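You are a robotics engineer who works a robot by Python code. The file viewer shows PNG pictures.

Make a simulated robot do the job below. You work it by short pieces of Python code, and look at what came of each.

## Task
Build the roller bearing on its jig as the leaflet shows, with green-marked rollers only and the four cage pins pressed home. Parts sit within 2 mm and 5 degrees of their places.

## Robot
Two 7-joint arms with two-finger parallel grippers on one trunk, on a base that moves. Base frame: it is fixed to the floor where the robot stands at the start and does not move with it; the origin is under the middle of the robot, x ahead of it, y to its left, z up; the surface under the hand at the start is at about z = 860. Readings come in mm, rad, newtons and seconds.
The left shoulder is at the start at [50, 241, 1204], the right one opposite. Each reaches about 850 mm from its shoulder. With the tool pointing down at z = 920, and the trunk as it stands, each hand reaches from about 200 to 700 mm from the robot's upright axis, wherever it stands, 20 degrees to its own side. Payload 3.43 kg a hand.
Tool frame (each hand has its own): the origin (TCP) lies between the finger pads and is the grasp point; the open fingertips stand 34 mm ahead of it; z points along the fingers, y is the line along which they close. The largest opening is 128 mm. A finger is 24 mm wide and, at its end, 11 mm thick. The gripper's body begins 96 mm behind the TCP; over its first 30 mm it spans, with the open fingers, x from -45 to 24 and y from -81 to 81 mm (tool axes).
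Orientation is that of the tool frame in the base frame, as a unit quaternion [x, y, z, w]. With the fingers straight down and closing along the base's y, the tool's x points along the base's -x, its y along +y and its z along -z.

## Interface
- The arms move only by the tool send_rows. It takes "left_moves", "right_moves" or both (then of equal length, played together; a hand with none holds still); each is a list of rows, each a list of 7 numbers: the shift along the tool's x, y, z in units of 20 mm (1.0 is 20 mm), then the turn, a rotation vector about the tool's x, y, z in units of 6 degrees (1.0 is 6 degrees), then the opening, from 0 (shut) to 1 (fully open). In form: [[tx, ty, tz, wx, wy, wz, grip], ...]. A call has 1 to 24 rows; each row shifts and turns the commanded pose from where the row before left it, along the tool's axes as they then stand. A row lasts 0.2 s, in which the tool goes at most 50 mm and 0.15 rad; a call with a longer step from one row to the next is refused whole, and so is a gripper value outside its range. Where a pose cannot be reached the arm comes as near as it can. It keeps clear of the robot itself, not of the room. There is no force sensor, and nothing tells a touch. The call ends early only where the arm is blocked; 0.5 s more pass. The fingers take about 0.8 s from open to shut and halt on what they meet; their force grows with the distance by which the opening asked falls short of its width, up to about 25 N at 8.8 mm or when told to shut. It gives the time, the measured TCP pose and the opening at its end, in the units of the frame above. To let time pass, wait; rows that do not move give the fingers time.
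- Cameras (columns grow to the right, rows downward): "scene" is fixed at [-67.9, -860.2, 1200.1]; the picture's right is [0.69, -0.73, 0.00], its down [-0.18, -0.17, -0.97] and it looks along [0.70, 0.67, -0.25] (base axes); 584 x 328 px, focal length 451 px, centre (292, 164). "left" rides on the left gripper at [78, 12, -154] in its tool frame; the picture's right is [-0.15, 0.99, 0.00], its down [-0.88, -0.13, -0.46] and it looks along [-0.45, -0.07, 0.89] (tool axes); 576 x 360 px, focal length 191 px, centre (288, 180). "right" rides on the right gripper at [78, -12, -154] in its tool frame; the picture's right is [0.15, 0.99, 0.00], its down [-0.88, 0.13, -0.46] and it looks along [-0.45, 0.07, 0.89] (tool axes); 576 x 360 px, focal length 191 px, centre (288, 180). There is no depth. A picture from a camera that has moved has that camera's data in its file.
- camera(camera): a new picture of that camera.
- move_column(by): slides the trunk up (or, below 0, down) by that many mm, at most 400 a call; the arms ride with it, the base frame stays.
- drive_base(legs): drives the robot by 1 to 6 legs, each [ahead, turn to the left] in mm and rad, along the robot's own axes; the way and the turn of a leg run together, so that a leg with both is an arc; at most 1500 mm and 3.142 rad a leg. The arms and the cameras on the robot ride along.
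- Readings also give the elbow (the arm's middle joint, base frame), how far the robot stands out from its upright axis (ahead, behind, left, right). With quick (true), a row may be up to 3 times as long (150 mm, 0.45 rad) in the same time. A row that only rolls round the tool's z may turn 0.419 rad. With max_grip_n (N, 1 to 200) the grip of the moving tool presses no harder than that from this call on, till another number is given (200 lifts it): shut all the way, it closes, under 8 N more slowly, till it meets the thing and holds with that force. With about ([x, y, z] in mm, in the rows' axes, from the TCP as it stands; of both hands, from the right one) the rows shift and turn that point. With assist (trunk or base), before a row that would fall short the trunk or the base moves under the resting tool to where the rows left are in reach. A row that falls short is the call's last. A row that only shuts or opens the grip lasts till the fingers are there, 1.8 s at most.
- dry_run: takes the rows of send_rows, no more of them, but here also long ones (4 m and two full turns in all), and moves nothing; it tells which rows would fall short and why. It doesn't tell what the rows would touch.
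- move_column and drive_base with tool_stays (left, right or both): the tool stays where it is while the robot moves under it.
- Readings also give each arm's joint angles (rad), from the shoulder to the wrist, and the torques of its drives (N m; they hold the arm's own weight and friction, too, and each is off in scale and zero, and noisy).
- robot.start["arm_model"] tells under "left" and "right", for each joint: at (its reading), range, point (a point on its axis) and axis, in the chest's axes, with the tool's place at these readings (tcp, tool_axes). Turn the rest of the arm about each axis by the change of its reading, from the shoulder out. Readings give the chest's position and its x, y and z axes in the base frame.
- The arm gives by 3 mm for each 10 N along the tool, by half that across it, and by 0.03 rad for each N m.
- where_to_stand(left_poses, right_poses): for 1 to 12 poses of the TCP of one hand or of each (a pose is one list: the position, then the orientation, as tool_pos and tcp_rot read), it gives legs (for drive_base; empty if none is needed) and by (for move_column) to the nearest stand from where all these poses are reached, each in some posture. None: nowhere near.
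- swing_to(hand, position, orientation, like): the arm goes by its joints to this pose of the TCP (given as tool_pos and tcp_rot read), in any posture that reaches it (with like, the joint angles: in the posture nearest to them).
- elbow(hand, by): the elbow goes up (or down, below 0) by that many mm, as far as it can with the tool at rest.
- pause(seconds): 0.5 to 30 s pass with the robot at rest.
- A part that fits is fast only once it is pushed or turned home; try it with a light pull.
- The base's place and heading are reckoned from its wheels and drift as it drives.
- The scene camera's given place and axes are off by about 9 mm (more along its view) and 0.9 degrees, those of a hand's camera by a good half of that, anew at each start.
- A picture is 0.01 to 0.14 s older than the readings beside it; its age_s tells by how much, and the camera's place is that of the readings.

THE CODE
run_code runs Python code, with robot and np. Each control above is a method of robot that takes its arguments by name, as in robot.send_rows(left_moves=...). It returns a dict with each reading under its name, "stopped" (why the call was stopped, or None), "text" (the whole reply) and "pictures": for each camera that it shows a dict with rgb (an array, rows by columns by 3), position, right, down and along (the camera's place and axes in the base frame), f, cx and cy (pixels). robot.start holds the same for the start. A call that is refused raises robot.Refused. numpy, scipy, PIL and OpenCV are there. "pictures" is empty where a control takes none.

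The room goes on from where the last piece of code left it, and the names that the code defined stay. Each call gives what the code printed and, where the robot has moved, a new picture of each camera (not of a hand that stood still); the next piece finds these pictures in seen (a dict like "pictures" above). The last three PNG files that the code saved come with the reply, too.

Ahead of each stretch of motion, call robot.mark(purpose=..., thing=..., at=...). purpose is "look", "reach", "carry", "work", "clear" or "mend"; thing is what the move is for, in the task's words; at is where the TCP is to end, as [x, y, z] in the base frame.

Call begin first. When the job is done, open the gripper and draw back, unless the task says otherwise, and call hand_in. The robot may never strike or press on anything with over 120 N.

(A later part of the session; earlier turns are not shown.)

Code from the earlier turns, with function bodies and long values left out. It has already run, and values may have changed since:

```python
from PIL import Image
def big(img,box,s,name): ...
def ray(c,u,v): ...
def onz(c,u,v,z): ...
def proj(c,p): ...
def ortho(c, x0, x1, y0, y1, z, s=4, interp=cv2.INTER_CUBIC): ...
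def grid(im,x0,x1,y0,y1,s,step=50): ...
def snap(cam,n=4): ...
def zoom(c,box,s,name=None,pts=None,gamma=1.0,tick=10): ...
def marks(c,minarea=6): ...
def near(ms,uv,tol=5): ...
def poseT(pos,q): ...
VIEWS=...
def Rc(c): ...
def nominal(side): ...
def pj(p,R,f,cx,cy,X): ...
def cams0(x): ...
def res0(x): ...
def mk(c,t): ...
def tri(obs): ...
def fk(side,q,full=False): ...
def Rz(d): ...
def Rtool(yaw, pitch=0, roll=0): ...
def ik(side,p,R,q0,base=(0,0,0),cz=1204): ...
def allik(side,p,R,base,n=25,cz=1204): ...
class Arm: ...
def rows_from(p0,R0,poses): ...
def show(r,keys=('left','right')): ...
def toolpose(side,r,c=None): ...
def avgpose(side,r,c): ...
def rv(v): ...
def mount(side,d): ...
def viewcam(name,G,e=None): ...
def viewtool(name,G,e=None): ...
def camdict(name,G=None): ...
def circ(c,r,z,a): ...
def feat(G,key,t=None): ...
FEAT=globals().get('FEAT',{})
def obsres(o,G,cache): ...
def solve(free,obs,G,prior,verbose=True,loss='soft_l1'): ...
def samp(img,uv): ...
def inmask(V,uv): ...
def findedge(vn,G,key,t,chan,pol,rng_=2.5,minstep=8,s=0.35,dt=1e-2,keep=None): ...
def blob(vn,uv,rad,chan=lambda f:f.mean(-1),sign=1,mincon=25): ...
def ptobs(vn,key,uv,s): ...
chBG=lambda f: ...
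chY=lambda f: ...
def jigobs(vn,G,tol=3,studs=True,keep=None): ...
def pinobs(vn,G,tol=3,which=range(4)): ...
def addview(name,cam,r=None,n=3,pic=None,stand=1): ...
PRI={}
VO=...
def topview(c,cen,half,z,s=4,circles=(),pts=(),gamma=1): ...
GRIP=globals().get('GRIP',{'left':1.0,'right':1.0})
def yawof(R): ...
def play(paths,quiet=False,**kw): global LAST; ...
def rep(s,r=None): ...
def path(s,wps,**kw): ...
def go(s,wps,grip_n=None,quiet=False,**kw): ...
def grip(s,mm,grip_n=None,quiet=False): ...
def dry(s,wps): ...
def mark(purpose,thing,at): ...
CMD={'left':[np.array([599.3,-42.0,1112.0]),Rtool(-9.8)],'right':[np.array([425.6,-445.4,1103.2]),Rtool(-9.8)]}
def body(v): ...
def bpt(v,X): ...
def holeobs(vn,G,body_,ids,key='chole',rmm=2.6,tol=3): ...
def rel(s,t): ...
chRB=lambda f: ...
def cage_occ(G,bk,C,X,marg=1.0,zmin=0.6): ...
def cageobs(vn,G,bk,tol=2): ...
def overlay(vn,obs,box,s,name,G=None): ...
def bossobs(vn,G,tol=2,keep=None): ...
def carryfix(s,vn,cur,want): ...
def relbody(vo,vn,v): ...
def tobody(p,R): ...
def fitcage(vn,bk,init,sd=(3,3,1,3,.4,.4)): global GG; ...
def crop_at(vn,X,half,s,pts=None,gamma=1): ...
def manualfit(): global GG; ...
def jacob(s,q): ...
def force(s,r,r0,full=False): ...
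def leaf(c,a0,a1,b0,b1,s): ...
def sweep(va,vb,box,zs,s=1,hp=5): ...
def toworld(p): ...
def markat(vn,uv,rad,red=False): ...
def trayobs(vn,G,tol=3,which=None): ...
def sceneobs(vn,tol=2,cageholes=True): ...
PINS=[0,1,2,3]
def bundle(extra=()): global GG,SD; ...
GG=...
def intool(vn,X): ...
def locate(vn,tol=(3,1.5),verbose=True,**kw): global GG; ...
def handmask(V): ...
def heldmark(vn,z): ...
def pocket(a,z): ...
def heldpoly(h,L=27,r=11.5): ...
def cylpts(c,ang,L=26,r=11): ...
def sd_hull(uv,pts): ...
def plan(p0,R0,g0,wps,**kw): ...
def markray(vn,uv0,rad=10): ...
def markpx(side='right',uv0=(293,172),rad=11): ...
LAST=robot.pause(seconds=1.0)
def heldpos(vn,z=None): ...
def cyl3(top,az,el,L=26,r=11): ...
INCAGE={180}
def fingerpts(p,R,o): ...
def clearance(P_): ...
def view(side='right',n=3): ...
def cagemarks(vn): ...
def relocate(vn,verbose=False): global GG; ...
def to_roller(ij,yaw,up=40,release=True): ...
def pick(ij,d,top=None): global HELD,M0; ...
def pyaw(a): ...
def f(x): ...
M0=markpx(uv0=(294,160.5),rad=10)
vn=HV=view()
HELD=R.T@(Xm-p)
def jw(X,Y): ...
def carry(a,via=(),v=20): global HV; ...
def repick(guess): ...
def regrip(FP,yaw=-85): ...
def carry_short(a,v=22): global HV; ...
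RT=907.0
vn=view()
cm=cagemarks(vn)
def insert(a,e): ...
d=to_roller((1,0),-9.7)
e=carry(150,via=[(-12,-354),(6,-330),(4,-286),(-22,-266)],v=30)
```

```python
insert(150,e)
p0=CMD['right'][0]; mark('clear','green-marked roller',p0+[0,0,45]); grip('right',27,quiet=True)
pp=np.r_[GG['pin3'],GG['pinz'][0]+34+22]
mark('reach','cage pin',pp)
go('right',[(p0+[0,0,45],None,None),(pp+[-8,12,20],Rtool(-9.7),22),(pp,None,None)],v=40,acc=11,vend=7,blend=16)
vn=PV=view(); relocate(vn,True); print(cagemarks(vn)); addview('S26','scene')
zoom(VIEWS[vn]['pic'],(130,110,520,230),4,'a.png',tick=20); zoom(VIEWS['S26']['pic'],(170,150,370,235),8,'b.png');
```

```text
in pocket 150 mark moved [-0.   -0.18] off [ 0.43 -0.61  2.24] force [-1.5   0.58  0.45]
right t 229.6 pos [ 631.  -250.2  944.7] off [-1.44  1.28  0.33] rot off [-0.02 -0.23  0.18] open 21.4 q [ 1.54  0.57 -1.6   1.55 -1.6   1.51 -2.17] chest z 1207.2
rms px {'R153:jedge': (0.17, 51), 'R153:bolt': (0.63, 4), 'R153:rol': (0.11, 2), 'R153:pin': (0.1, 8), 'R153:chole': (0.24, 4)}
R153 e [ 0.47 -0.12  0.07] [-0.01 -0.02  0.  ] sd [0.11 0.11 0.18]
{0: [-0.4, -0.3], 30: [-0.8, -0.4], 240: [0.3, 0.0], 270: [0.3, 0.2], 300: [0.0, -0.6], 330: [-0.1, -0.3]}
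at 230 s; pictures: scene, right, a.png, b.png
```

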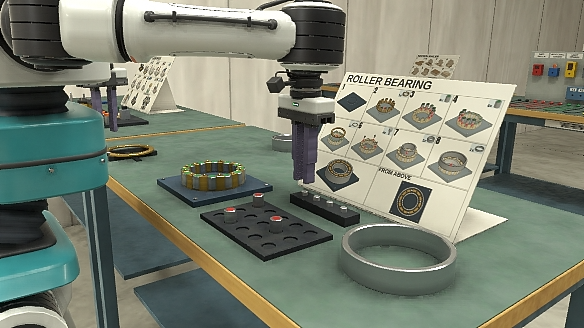

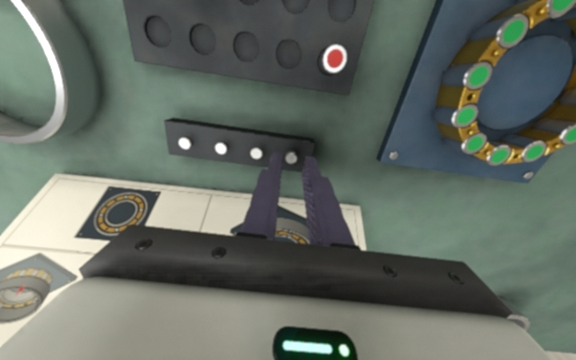

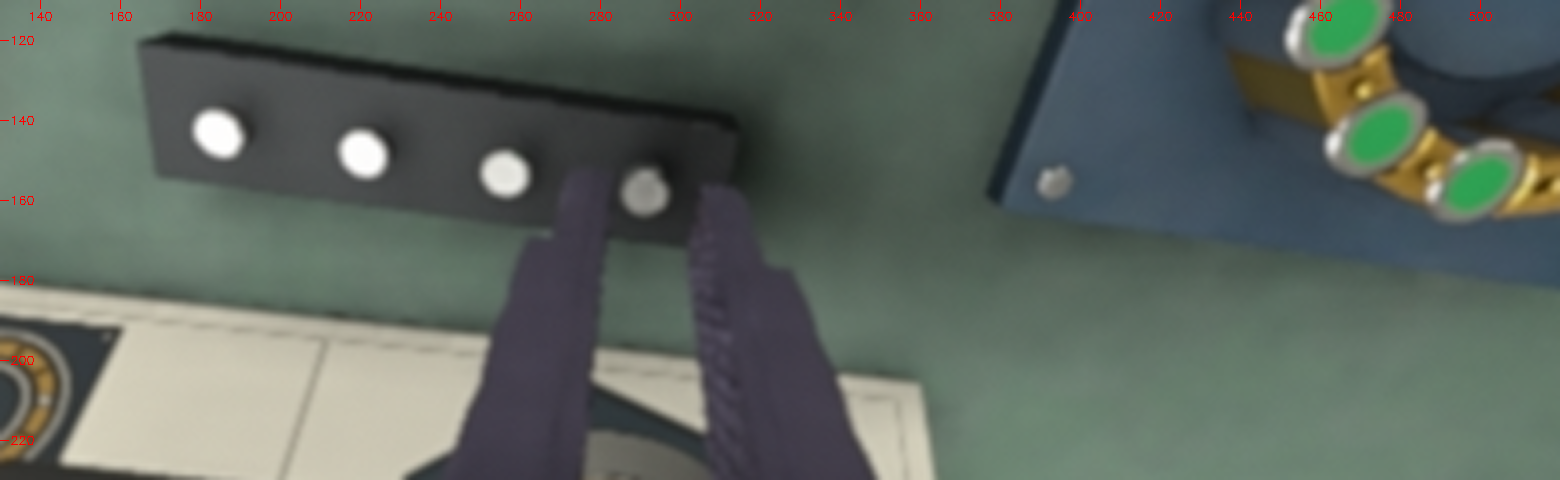

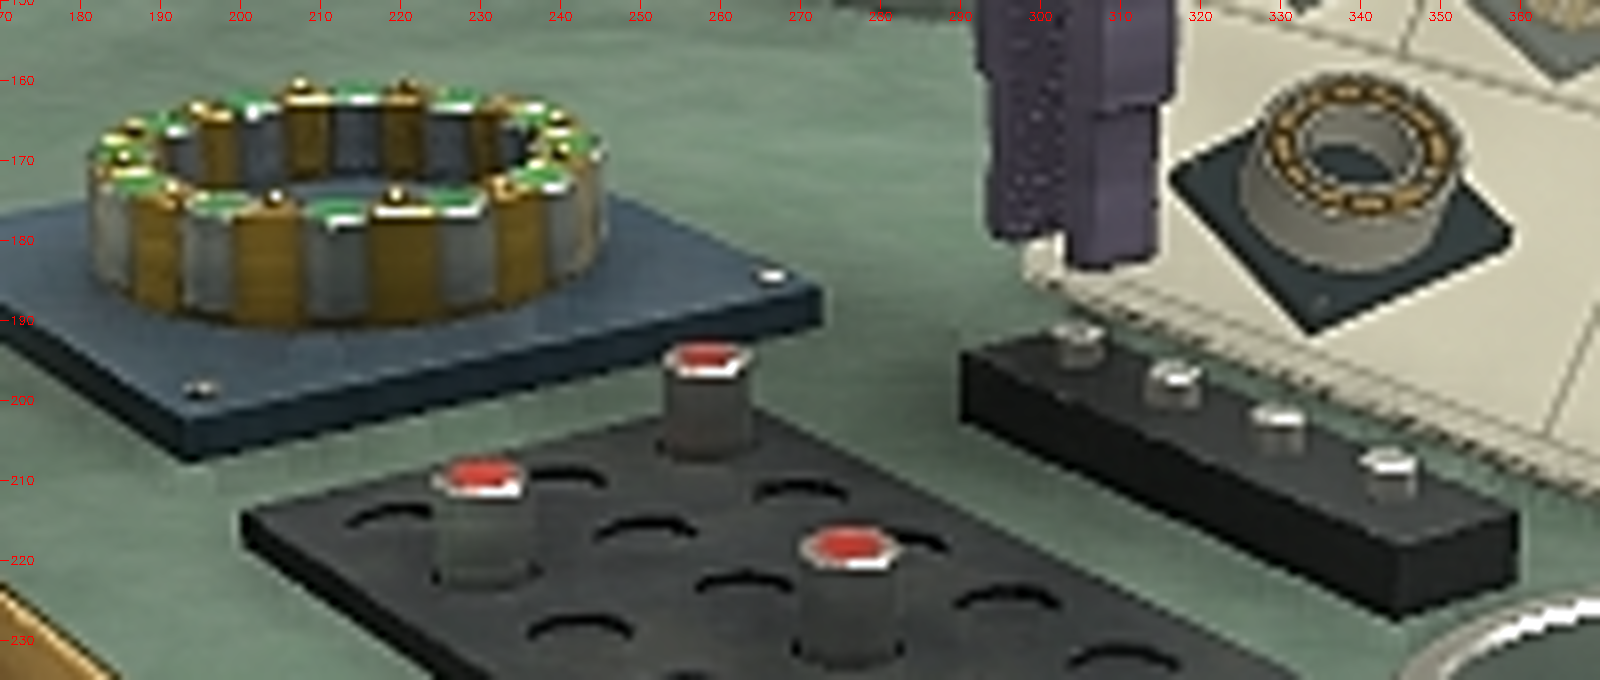

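```python
rep('left'); vn=LV=view('left')
FEAT['vhole']=lambda G,key,t: bpt(G[key[1]],circ((0,0),G['coverdim'][0],0,[30*key[2]]))
GG['cover0']=np.array([578,401.3,879,5.3,0,0.]);PRI['cover0']=(GG['cover0'].copy(),np.array([5,5,5,5,.01,.01]))
GG['coverdim']=np.array([64.05]);PRI['coverdim']=(GG['coverdim'].copy(),np.array([.1]))
GG['covring']=np.array([56.3,71.7,0.]);PRI['covring']=(GG['covring'].copy(),np.array([2,2,.001]))
def coverobs(vn,bk,tol=3,edges=True,hs=0.5):
    o=holeobs(vn,GG,bk,range(12),'vhole',3.2,tol)
    for q in o: q['s']=hs
    if edges:
        C=viewcam(vn,GG); t=np.arange(0,360,4.); p,R=body(GG[bk]); c=(C[0]-p)@R; rad=circ((0,0),1,0,t)
        for io in(0,1):
            face=((c[None,:2]-rad[:,:2]*GG['covring'][io])*rad[:,:2]).sum(1)*(1 if io else -1)/c[2]
            o+=findedge(vn,GG,('ring',bk,'covring',io,0),t[face<0.02],chY,-1 if io else 1,tol*.7,25)
    return o
for tol in(4,2):
    ob=sum([coverobs(v,'cover0',tol) for v in('L0','L2','L3','L4','L10',LV)],[])
    GG,SD=solve(['cover0','covring','e_L10','e_'+LV],ob,GG,PRI,verbose=tol<3)
print(GG['cover0'],SD['cover0'],GG['covring'],GG['e_'+LV][:3])
c=camdict(LV);cv=GG['cover0']
pg=bpt(cv,circ((0,0),64,0,[180]))[0]; print(pg,intool(LV,pg))
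Rg=Rtool(cv[3]-90); fp=np.array([[x,sg*y,0] for x in(-12,12) for sg in(1,-1) for y in(14,26)])@Rg.T+pg
Image.fromarray(np.hstack([topview(c,cv,95,cv[2],4,circles=[(cv[0],cv[1],56.3),(cv[0],cv[1],71.7)]),topview(c,cv,95,cv[2]-5,4,pts=fp)])).save('a.png')
overlay(LV,ob,(260,60,420,210),6,'b.png');
```

```text
left t 229.6 pos [513.2 396.4 974.5] off [-1.07  1.01  1.5 ] rot off [-0.07 -0.25  0.13] open 29.1 q [ 2.13  1.86 -2.01  2.17  1.5  -1.74 -0.97] chest z 1207.2
rms px {'L0:vhole': (0.25, 24), 'L0:ring': (0.25, 62), 'L2:vhole': (0.62, 12), 'L2:ring': (0.46, 54), 'L3:vhole': (0.33, 10), 'L3:ring': (0.53, 39), 'L4:vhole': (0.25, 6), 'L4:ring': (0.44, 29), 'L10:vhole': (0.07, 22), 'L10:ring': (0.13, 89), 'L154:vhole': (0.11, 20), 'L154:ring': (0.09, 89)}
[577.88 401.97 878.09   5.1   -0.01   0.  ] [0.05 0.12 0.12 0.08 0.01 0.01] [56.83 71.15  0.  ] [ 0.42  0.06 -0.78]
[514.13 396.28 878.09] [-0.17 -0.04 95.92]
at 230 s; pictures: a.png, b.png
```

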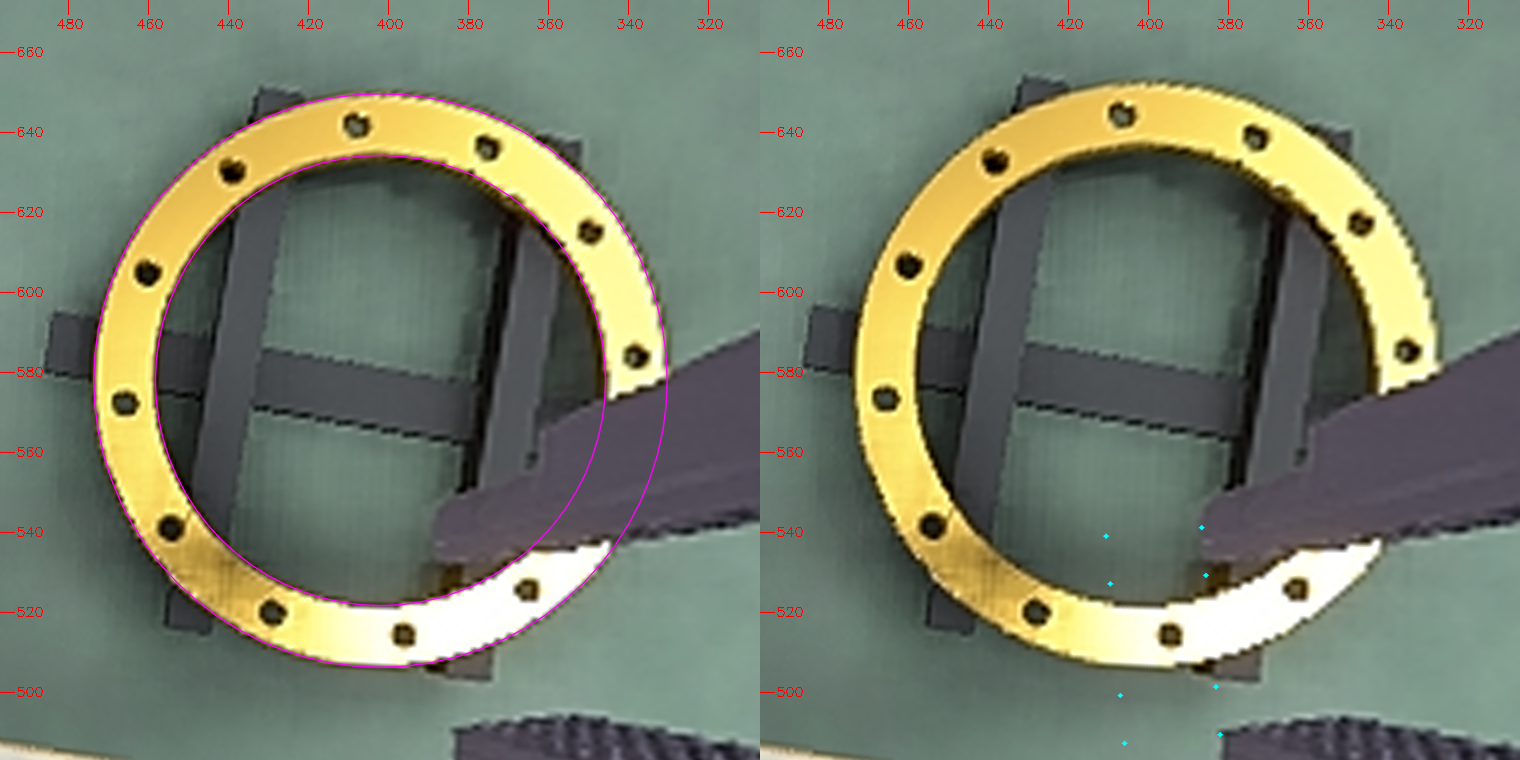

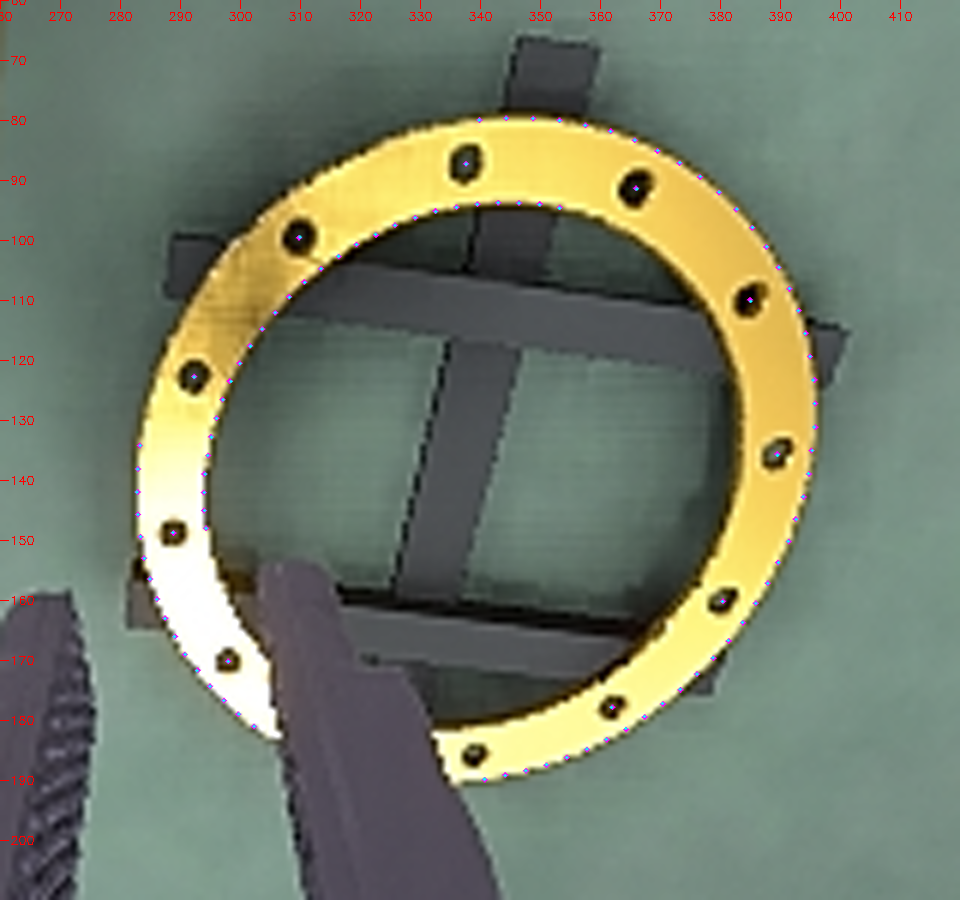

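```python
ga=179.5; pg=circ(cv,64,907.2,[ga])[0]; Rg=Rtool(ga-270)
mark('reach','cage cover ring',pg)
p,R=viewtool(LV,GG); off=p-CMD['left'][0]; print(off)
go('left',[(pg+[0,0,25]-[0,0,0.3],Rg,None),(pg-[0,0,0.3],None,None)],v=22,acc=10,vend=4,blend=12)
vn=LG=view('left')
for tol in(3,1.5):
    ob=coverobs(vn,'cover0',tol); GG,SD=solve(['e_'+vn],ob,GG,PRI,verbose=tol<2)
p,R=viewtool(vn,GG); print(GG['e_'+vn][:3],p-pg,intool(vn,np.r_[pg[:2],cv[2]]))
overlay(vn,ob,(250,80,450,240),5,'b.png');
```

```text
[-0.36  1.14  1.01]
left t 231.8 pos [511.3 402.7 906.2] off [-2.58  0.17 -0.7 ] rot off [0.  0.  0.5] open 29.1 q [ 2.05  1.88 -2.17  2.13  1.38 -1.52 -1.1 ] chest z 1207.1
rms px {'L155:vhole': (0.15, 20), 'L155:ring': (0.15, 88)}
[-0.17 -0.03 -0.17] [-1.59  0.58 -0.99] [-0.59  1.59 28.12]
at 232 s; pictures: scene, left, b.png
```

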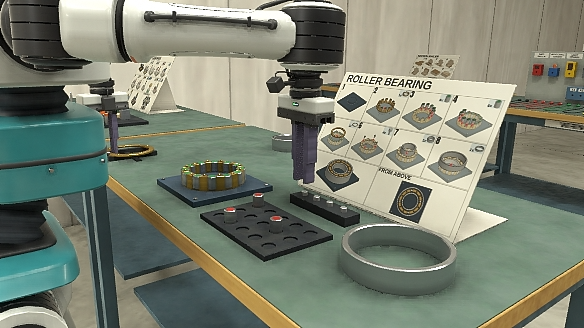

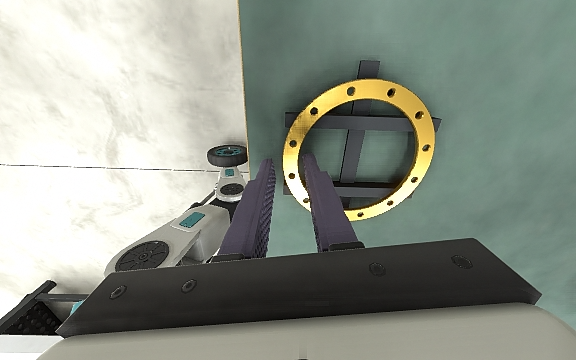

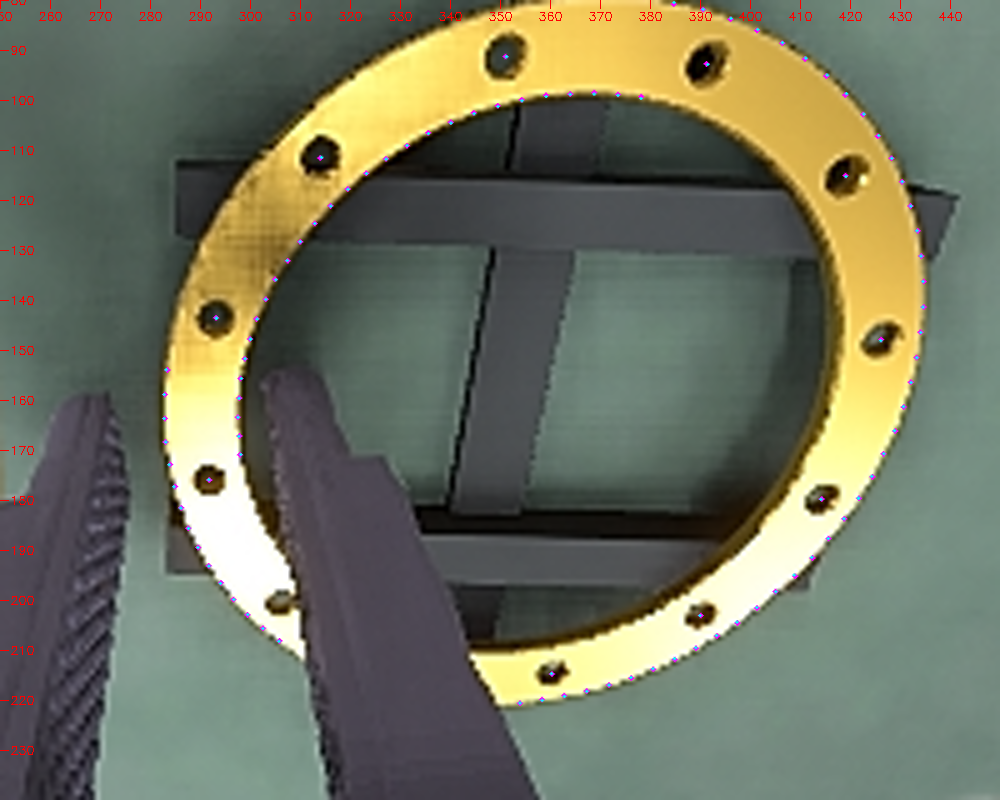

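```python
play({'left':[(rel('left',[0,1.5,0]),CMD['left'][1],0.)]},quiet=True); grip('left',0)
def fitcover(vn,bk,init,sd=(3,3,1,3,2,2),withjig=False,tols=(4,2,1.5)):
    global GG
    GG[bk]=init.copy();PRI[bk]=(init.copy(),np.array(sd,float))
    for tol in tols:
        ob=coverobs(vn,bk,tol); GG,SD=solve([bk],ob,GG,PRI,verbose=tol==tols[-1])
    p,R=viewtool(vn,GG); pb,Rb=body(GG[bk]); print(bk,GG[bk],SD[bk],'in tool',(pb-p)@R,'normal',np.round(Rb[:,2]@R,4)); return ob
v0=view('left'); i0=cv.copy(); i0[0]-=1; fitcover(v0,'cover1',i0,(3,3,.7,3,.5,.5))
mark('carry','cage cover ring',[501,-21,941])
go('left',[(CMD['left'][0]+[0,0,11],None,None)],v=6,acc=3)
v1=view('left'); ob=fitcover(v1,'cover2',relbody(v0,v1,GG['cover1']))
overlay(v1,ob,(250,70,450,240),5,'b.png');
```

```text
left t 232.9 pos [513.3 403.9 906.4] off [-2.08  1.38 -0.5 ] rot off [ 0.    0.   -0.15] open 15.9 q [ 2.04  1.87 -2.17  2.13  1.38 -1.52 -1.11] chest z 1207.1
rms px {'L156:vhole': (0.17, 20), 'L156:ring': (0.16, 79)}
cover1 [576.55 403.29 878.24   6.04  -0.26  -0.12] [0.09 0.05 0.17 0.13 0.14 0.15] in tool [ 0.53 63.48 28.29] normal [ 0. -0. -1.]
left t 233.8 pos [515.6 402.4 918. ] off [ 0.22 -0.12  0.1 ] rot off [-0.08  0.24 -0.15] open 15.9 q [ 2.05  1.87 -2.14  2.14  1.4  -1.56 -1.1 ] chest z 1207.1
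rms px {'L157:vhole': (0.26, 20), 'L157:ring': (0.14, 76)}
cover2 [578.43 402.35 887.75   6.32  -0.31   1.18] [0.1  0.06 0.18 0.14 0.14 0.16] in tool [ 0.77 63.46 29.5 ] normal [ 0.    0.02 -1.  ]
at 234 s; pictures: scene, left, b.png
```

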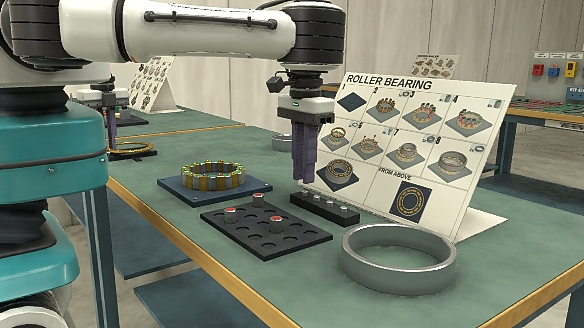

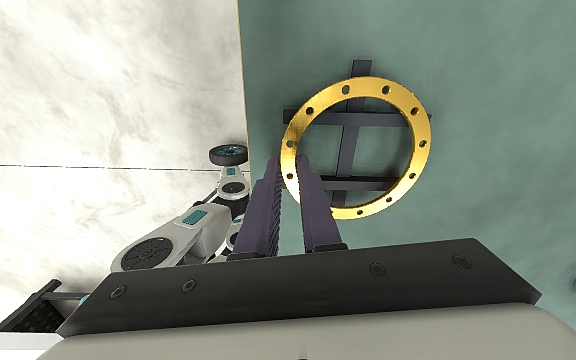

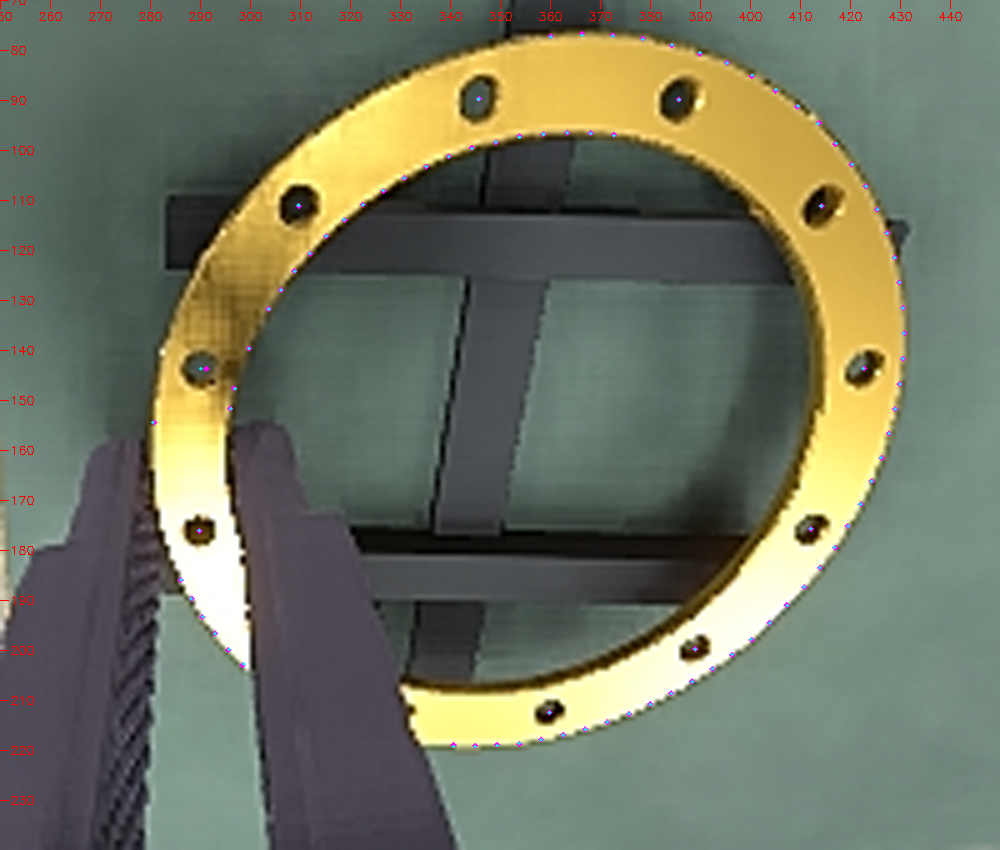

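```python
cj=GG['cageJ']; cur=GG['cover2']
def cov_cmd(vn,cur,c,z,yaw=None): return carryfix('left',vn,cur,np.array([c[0],c[1],z,cj[3] if yaw is None else yaw,0,0]))
w1=cov_cmd(v1,cur,(575,300),891); w2=cov_cmd(v1,cur,(571,205),891); w3=cov_cmd(v1,cur,(568,140),928); w4=cov_cmd(v1,cur,cj[:2]+[0,10],928); w5=cov_cmd(v1,cur,cj[:2],921.5)
wps=[(w[0],w[1],None) for w in(w1,w2,w3,w4,w5)]; print(dry('left',wps))
ps=path('left',wps,v=28,acc=6,vend=5,blend=20); print(len(ps),w5[0])
play({'left':ps})
v2=view('left'); addview('S27','scene')
def cov_occ(bk,C,X):
    p,R=body(GG[bk]); x=(X-p)@R; c=(C[0]-p)@R; k=(-2-x[:,2])/(c[2]-x[:,2]); q=x+(c-x)*k[:,None]; r=np.hypot(q[:,0],q[:,1]); return (r>52)&(r<76)
def locjig(vn,occ=None,tols=(3,1.5),verbose=True):
    global GG
    for tol in tols:
        C=viewcam(vn,GG); kk=lambda X,uv:~cage_occ(GG,'cageJ',C,X,6,-50)&(~occ(C,X) if occ else True)
        VO[vn]=jigobs(vn,GG,tol,studs=False,keep=kk)+trayobs(vn,GG,tol+1)+pinobs(vn,GG,tol,VIEWS[vn].setdefault('pins',list(PINS)))
        GG,SD=solve(['e_'+vn],VO[vn],GG,PRI,verbose=verbose and tol==tols[-1])
    if verbose: print('e',GG['e_'+vn][:3],np.degrees(GG['e_'+vn][3:]),SD['e_'+vn][:3])
GG['cover3']=relbody(v1,v2,cur); locjig(v2,lambda C,X:cov_occ('cover3',C,X))
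ob=fitcover(v2,'cover3',relbody(v1,v2,cur),(1,1,.5,1,.5,.5),tols=(2,1.2)); print(relbody(v1,v2,cur),cj)
overlay(v2,ob+VO[v2],(250,20,510,250),5,'b.png');zoom(VIEWS['S27']['pic'],(160,140,270,205),12,'a.png');
```

```text
every row is in reach
20 [501.06 -26.16 950.34]
left t 238.2 pos [499.4 -26.1 951.3] off [-1.66  0.06  0.96] rot off [-0.06 -0.04  0.11] open 15.9 q [ 1.79  0.36 -1.85  2.07  1.64 -1.31  0.24] chest z 1207.0
rms px {'L158:jedge': (0.16, 41), 'L158:bolt': (0.76, 6)}
e [ 0.18 -1.31 -0.11] [-0.03  0.    0.01] [0.15 0.12 0.19]
rms px {'L158:vhole': (0.19, 20), 'L158:ring': (0.21, 77)}
cover3 [563.46 -27.91 921.52   5.34  -0.12   0.26] [0.09 0.06 0.17 0.14 0.14 0.15] in tool [ 0.7  63.53 30.15] normal [ 0.01  0.03 -1.  ]
[563.38 -27.84 922.17   5.46  -0.09  -0.26] [564.71 -27.36 876.11   5.25  -0.    -0.  ]
at 238 s; pictures: scene, left, b.png, a.png
```

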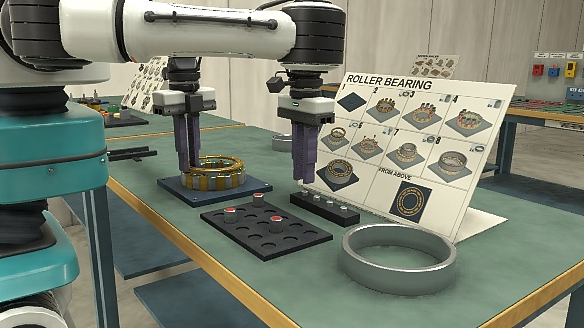

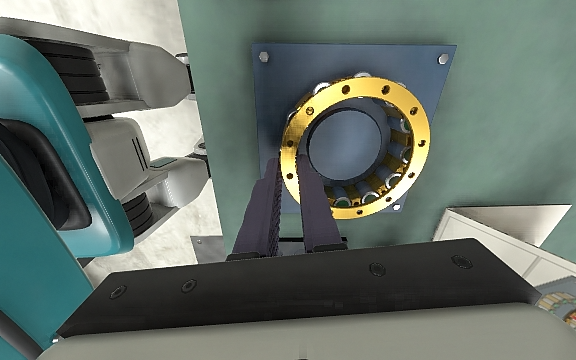

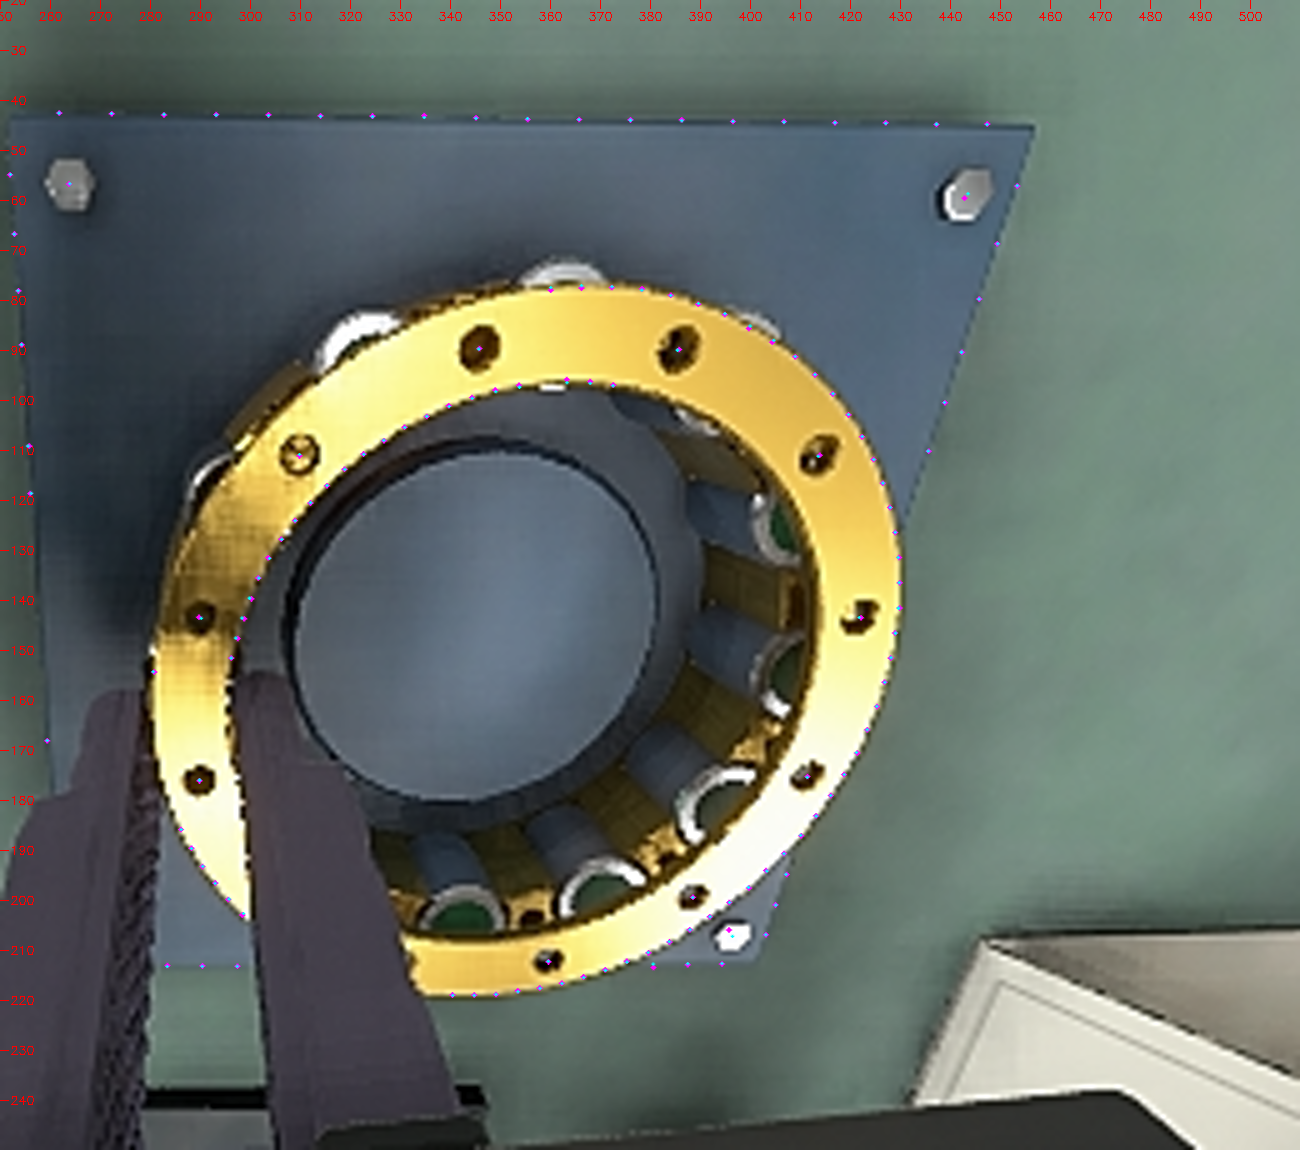

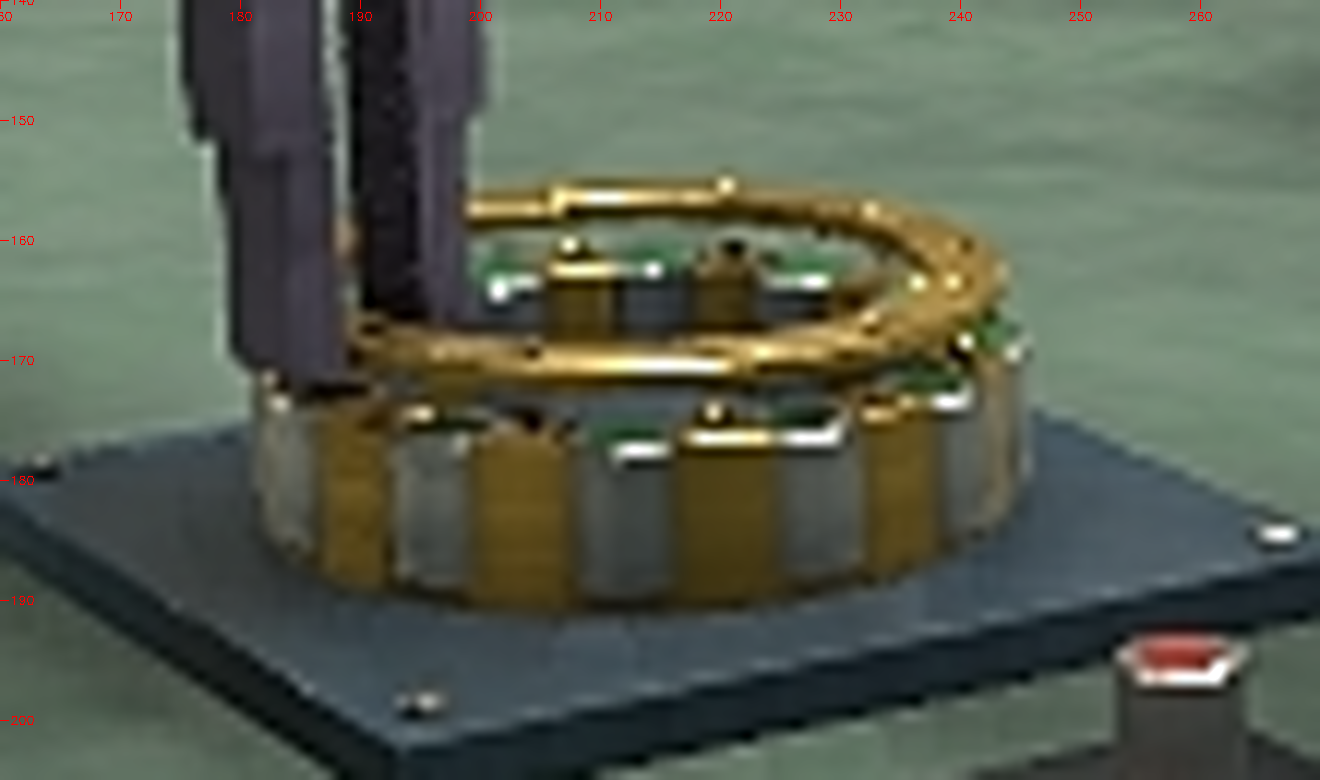

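```python
import inspect
print(VIEWS['L158'].keys())
zoom(VIEWS['L158']['pic'],(130,20,446,290),4,'a.png',tick=20)
sc=robot.camera(camera='scene')['pictures']['scene']
zoom(sc,(0,0,584,328),2,'b.png',tick=40)
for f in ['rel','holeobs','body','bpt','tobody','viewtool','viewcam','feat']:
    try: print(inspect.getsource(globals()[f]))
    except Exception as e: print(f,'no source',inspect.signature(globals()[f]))
print(GG['cageJ'],GG['cover3'],cj,GG['coverdim'],GG['covring'],GG['cagedim'])
print(viewtool('L158',GG))
```

```text
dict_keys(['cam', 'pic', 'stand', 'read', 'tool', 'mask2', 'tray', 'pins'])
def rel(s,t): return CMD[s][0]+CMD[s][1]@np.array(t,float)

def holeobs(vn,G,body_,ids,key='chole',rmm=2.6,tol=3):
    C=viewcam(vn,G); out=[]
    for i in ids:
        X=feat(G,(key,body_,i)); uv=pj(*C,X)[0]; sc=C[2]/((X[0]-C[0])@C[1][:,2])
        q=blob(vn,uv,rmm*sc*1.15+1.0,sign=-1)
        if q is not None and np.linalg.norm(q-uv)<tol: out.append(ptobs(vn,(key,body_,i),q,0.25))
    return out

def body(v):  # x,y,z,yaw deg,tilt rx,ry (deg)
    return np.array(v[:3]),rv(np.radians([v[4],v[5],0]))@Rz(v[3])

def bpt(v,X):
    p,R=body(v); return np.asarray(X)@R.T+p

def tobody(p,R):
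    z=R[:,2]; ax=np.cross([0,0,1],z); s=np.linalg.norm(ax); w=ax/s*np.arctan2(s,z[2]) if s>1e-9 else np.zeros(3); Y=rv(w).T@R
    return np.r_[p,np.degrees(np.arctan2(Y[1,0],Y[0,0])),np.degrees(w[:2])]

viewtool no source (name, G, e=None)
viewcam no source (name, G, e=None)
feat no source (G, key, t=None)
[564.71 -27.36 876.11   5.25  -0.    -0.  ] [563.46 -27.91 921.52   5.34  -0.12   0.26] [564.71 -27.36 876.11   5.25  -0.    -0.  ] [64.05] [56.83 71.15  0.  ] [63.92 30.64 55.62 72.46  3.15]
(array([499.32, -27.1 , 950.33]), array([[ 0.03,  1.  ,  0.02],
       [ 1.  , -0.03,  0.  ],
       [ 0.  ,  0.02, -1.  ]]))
at 238 s; pictures: a.png, b.png
```

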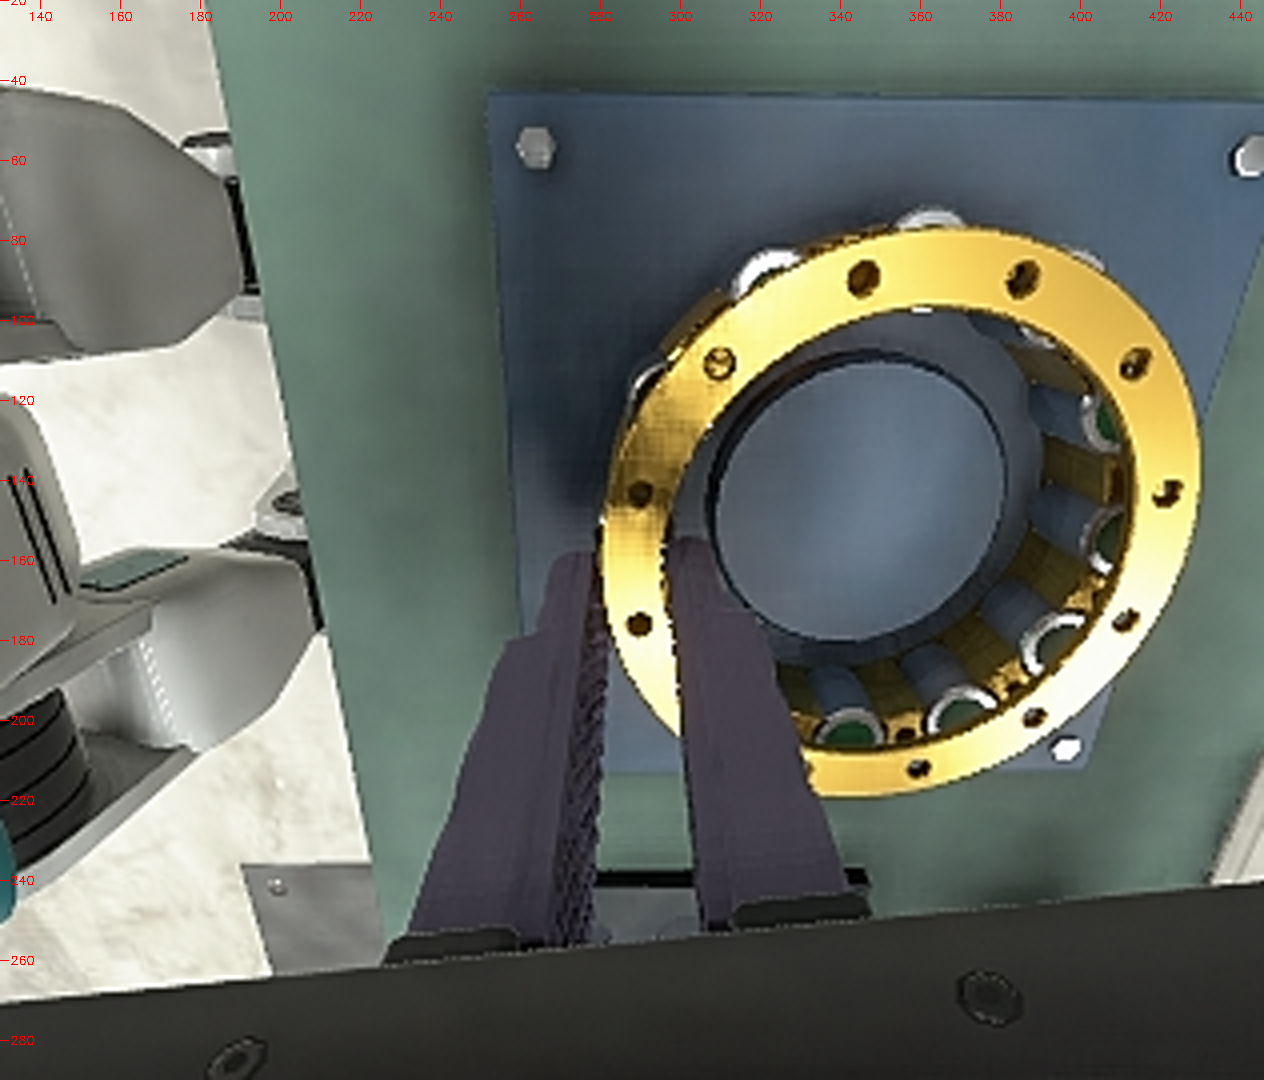

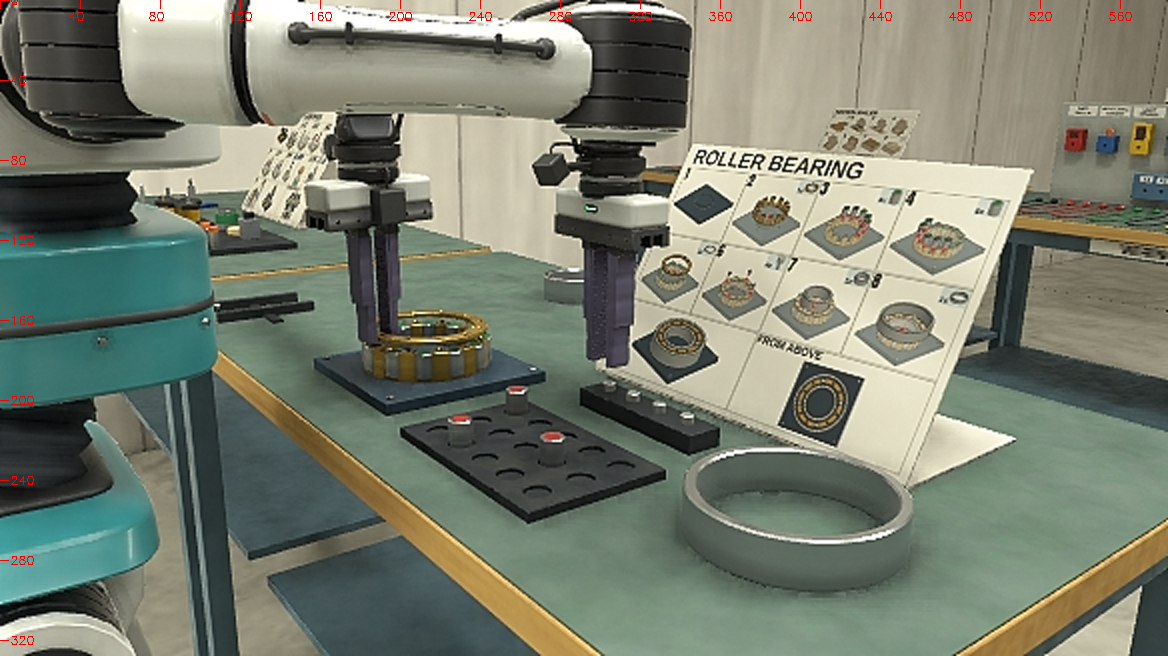

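```python
mark('carry','cover',[500.6,-25.6,943.5])
c=np.array([564.7,-27.25])
p1,R1=cov_cmd('L158',GG['cover3'],c,920.3,5.2)
p2,R2=cov_cmd('L158',GG['cover3'],c,916.8,5.2)
print(p1,p2)
REF=LAST
go('left',[(p1,R1,None),(p2,R2,None)],v=15)
v3=view('left')
VIEWS[v3]['held']=VIEWS['L158'].get('held',[])
init=relbody('L158',v3,GG['cover3']); GG['cover4']=init.copy()
locjig(v3,lambda C,X:cov_occ('cover4',C,X))
ob=fitcover(v3,'cover4',relbody('L158',v3,GG['cover3']),sd=(1,1,.4,1,.5,.5))
print(force('left',LAST,REF))
overlay(v3,ob+VO[v3],(240,30,460,240),5,'a.png')
```

```text
[502.17 -25.41 948.83] [502.17 -25.41 945.33]
left t 238.8 pos [501.7 -24.  944.1] off [-0.47  1.41 -1.23] rot off [-0.18 -0.26  0.16] open 15.9 q [ 1.78  0.37 -1.86  2.08  1.62 -1.3   0.25] chest z 1207.0
rms px {'L159:jedge': (0.13, 47), 'L159:bolt': (0.55, 6)}
e [-0.31 -0.95  0.22] [-0.02  0.01  0.03] [0.13 0.11 0.18]
rms px {'L159:vhole': (0.3, 20), 'L159:ring': (0.27, 74)}
cover4 [565.02 -25.78 916.52   5.3   -0.22  -0.09] [0.1  0.06 0.17 0.14 0.14 0.15] in tool [ 0.78 63.57 30.06] normal [ 0.01  0.03 -1.  ]
[ 1.77 -0.75 -2.11 -0.08  0.31 -0.07]
at 239 s; pictures: scene, left, a.png
```

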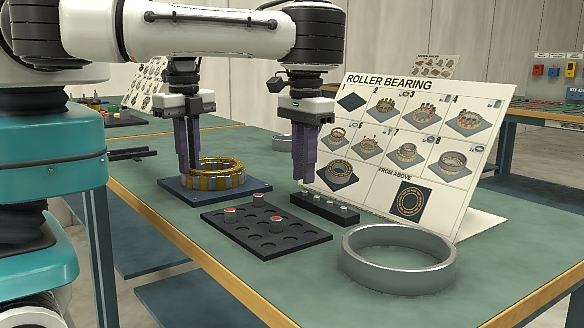

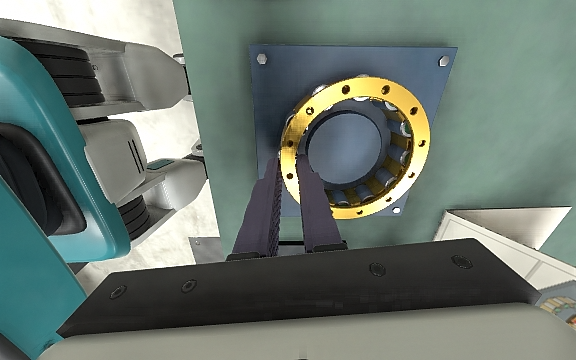

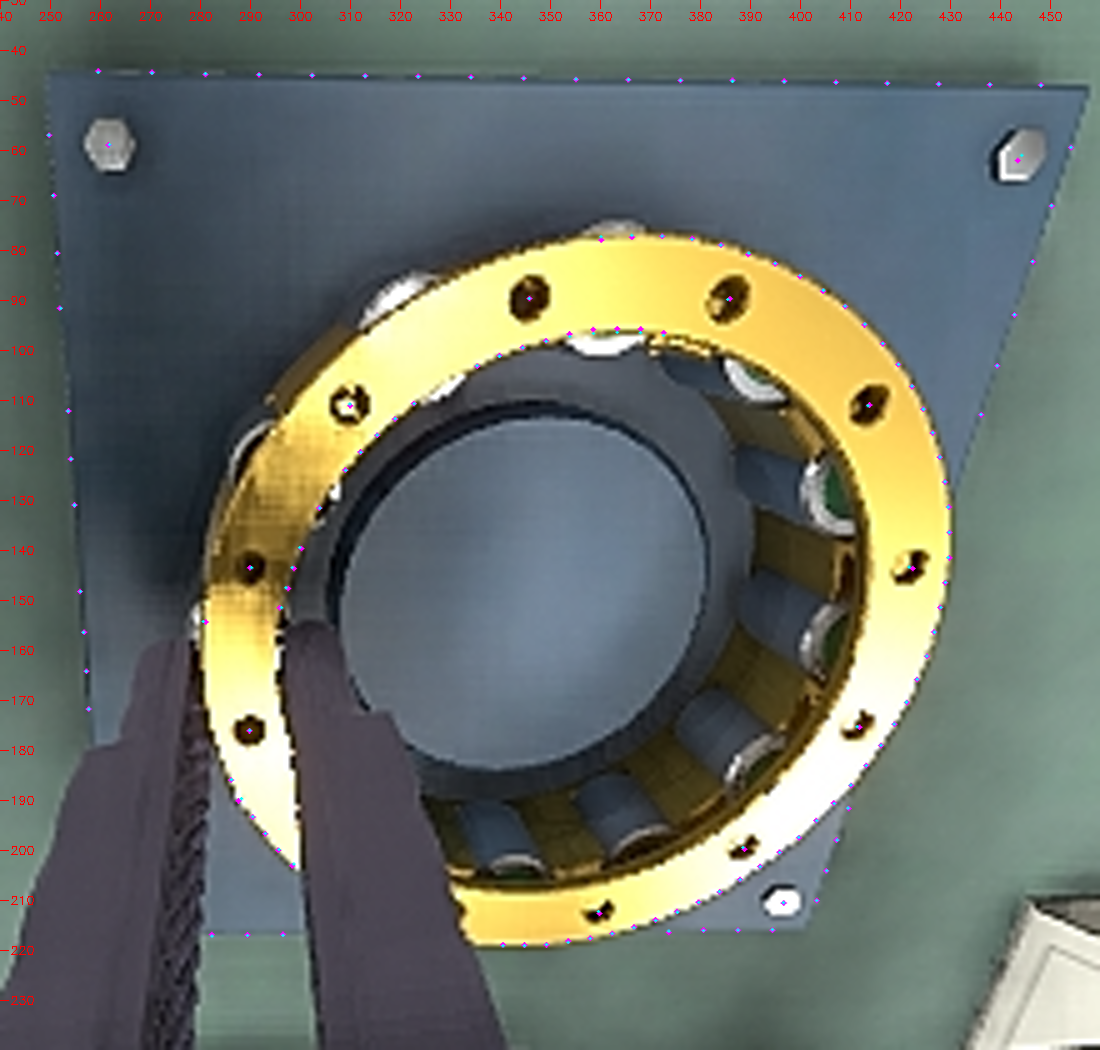

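```python
REF=LAST
p1,R1=cov_cmd(v3,GG['cover4'],c,916.3,5.2)
print(p1)
go('left',[(p1,R1,None)],v=10)
v4=view('left')
init=relbody(v3,v4,GG['cover4']); GG['cover5']=init.copy()
locjig(v4,lambda C,X:cov_occ('cover5',C,X))
ob=fitcover(v4,'cover5',relbody(v3,v4,GG['cover4']),sd=(1,1,.4,1,.5,.5))
print(force('left',LAST,REF))
overlay(v4,ob+VO[v4],(240,30,460,240),5,'a.png')
```

```text
[501.89 -26.87 945.2 ]
left t 239.2 pos [500.3 -26.  945.5] off [-1.59  0.87  0.3 ] rot off [-0.4  -0.34  0.18] open 15.9 q [ 1.78  0.36 -1.86  2.07  1.62 -1.3   0.25] chest z 1207.0
rms px {'L160:jedge': (0.12, 40), 'L160:bolt': (0.5, 6)}
e [ 0.16 -0.13  0.19] [ 0.01 -0.01  0.01] [0.14 0.11 0.19]
rms px {'L160:vhole': (0.29, 20), 'L160:ring': (0.22, 76)}
cover5 [564.77 -27.57 917.26   5.27  -0.12  -0.11] [0.1  0.06 0.17 0.14 0.14 0.15] in tool [ 0.71 63.56 30.15] normal [ 0.01  0.03 -1.  ]
[-1.47  0.49  1.49 -0.05 -0.22 -0.06]
at 239 s; pictures: scene, a.png
```

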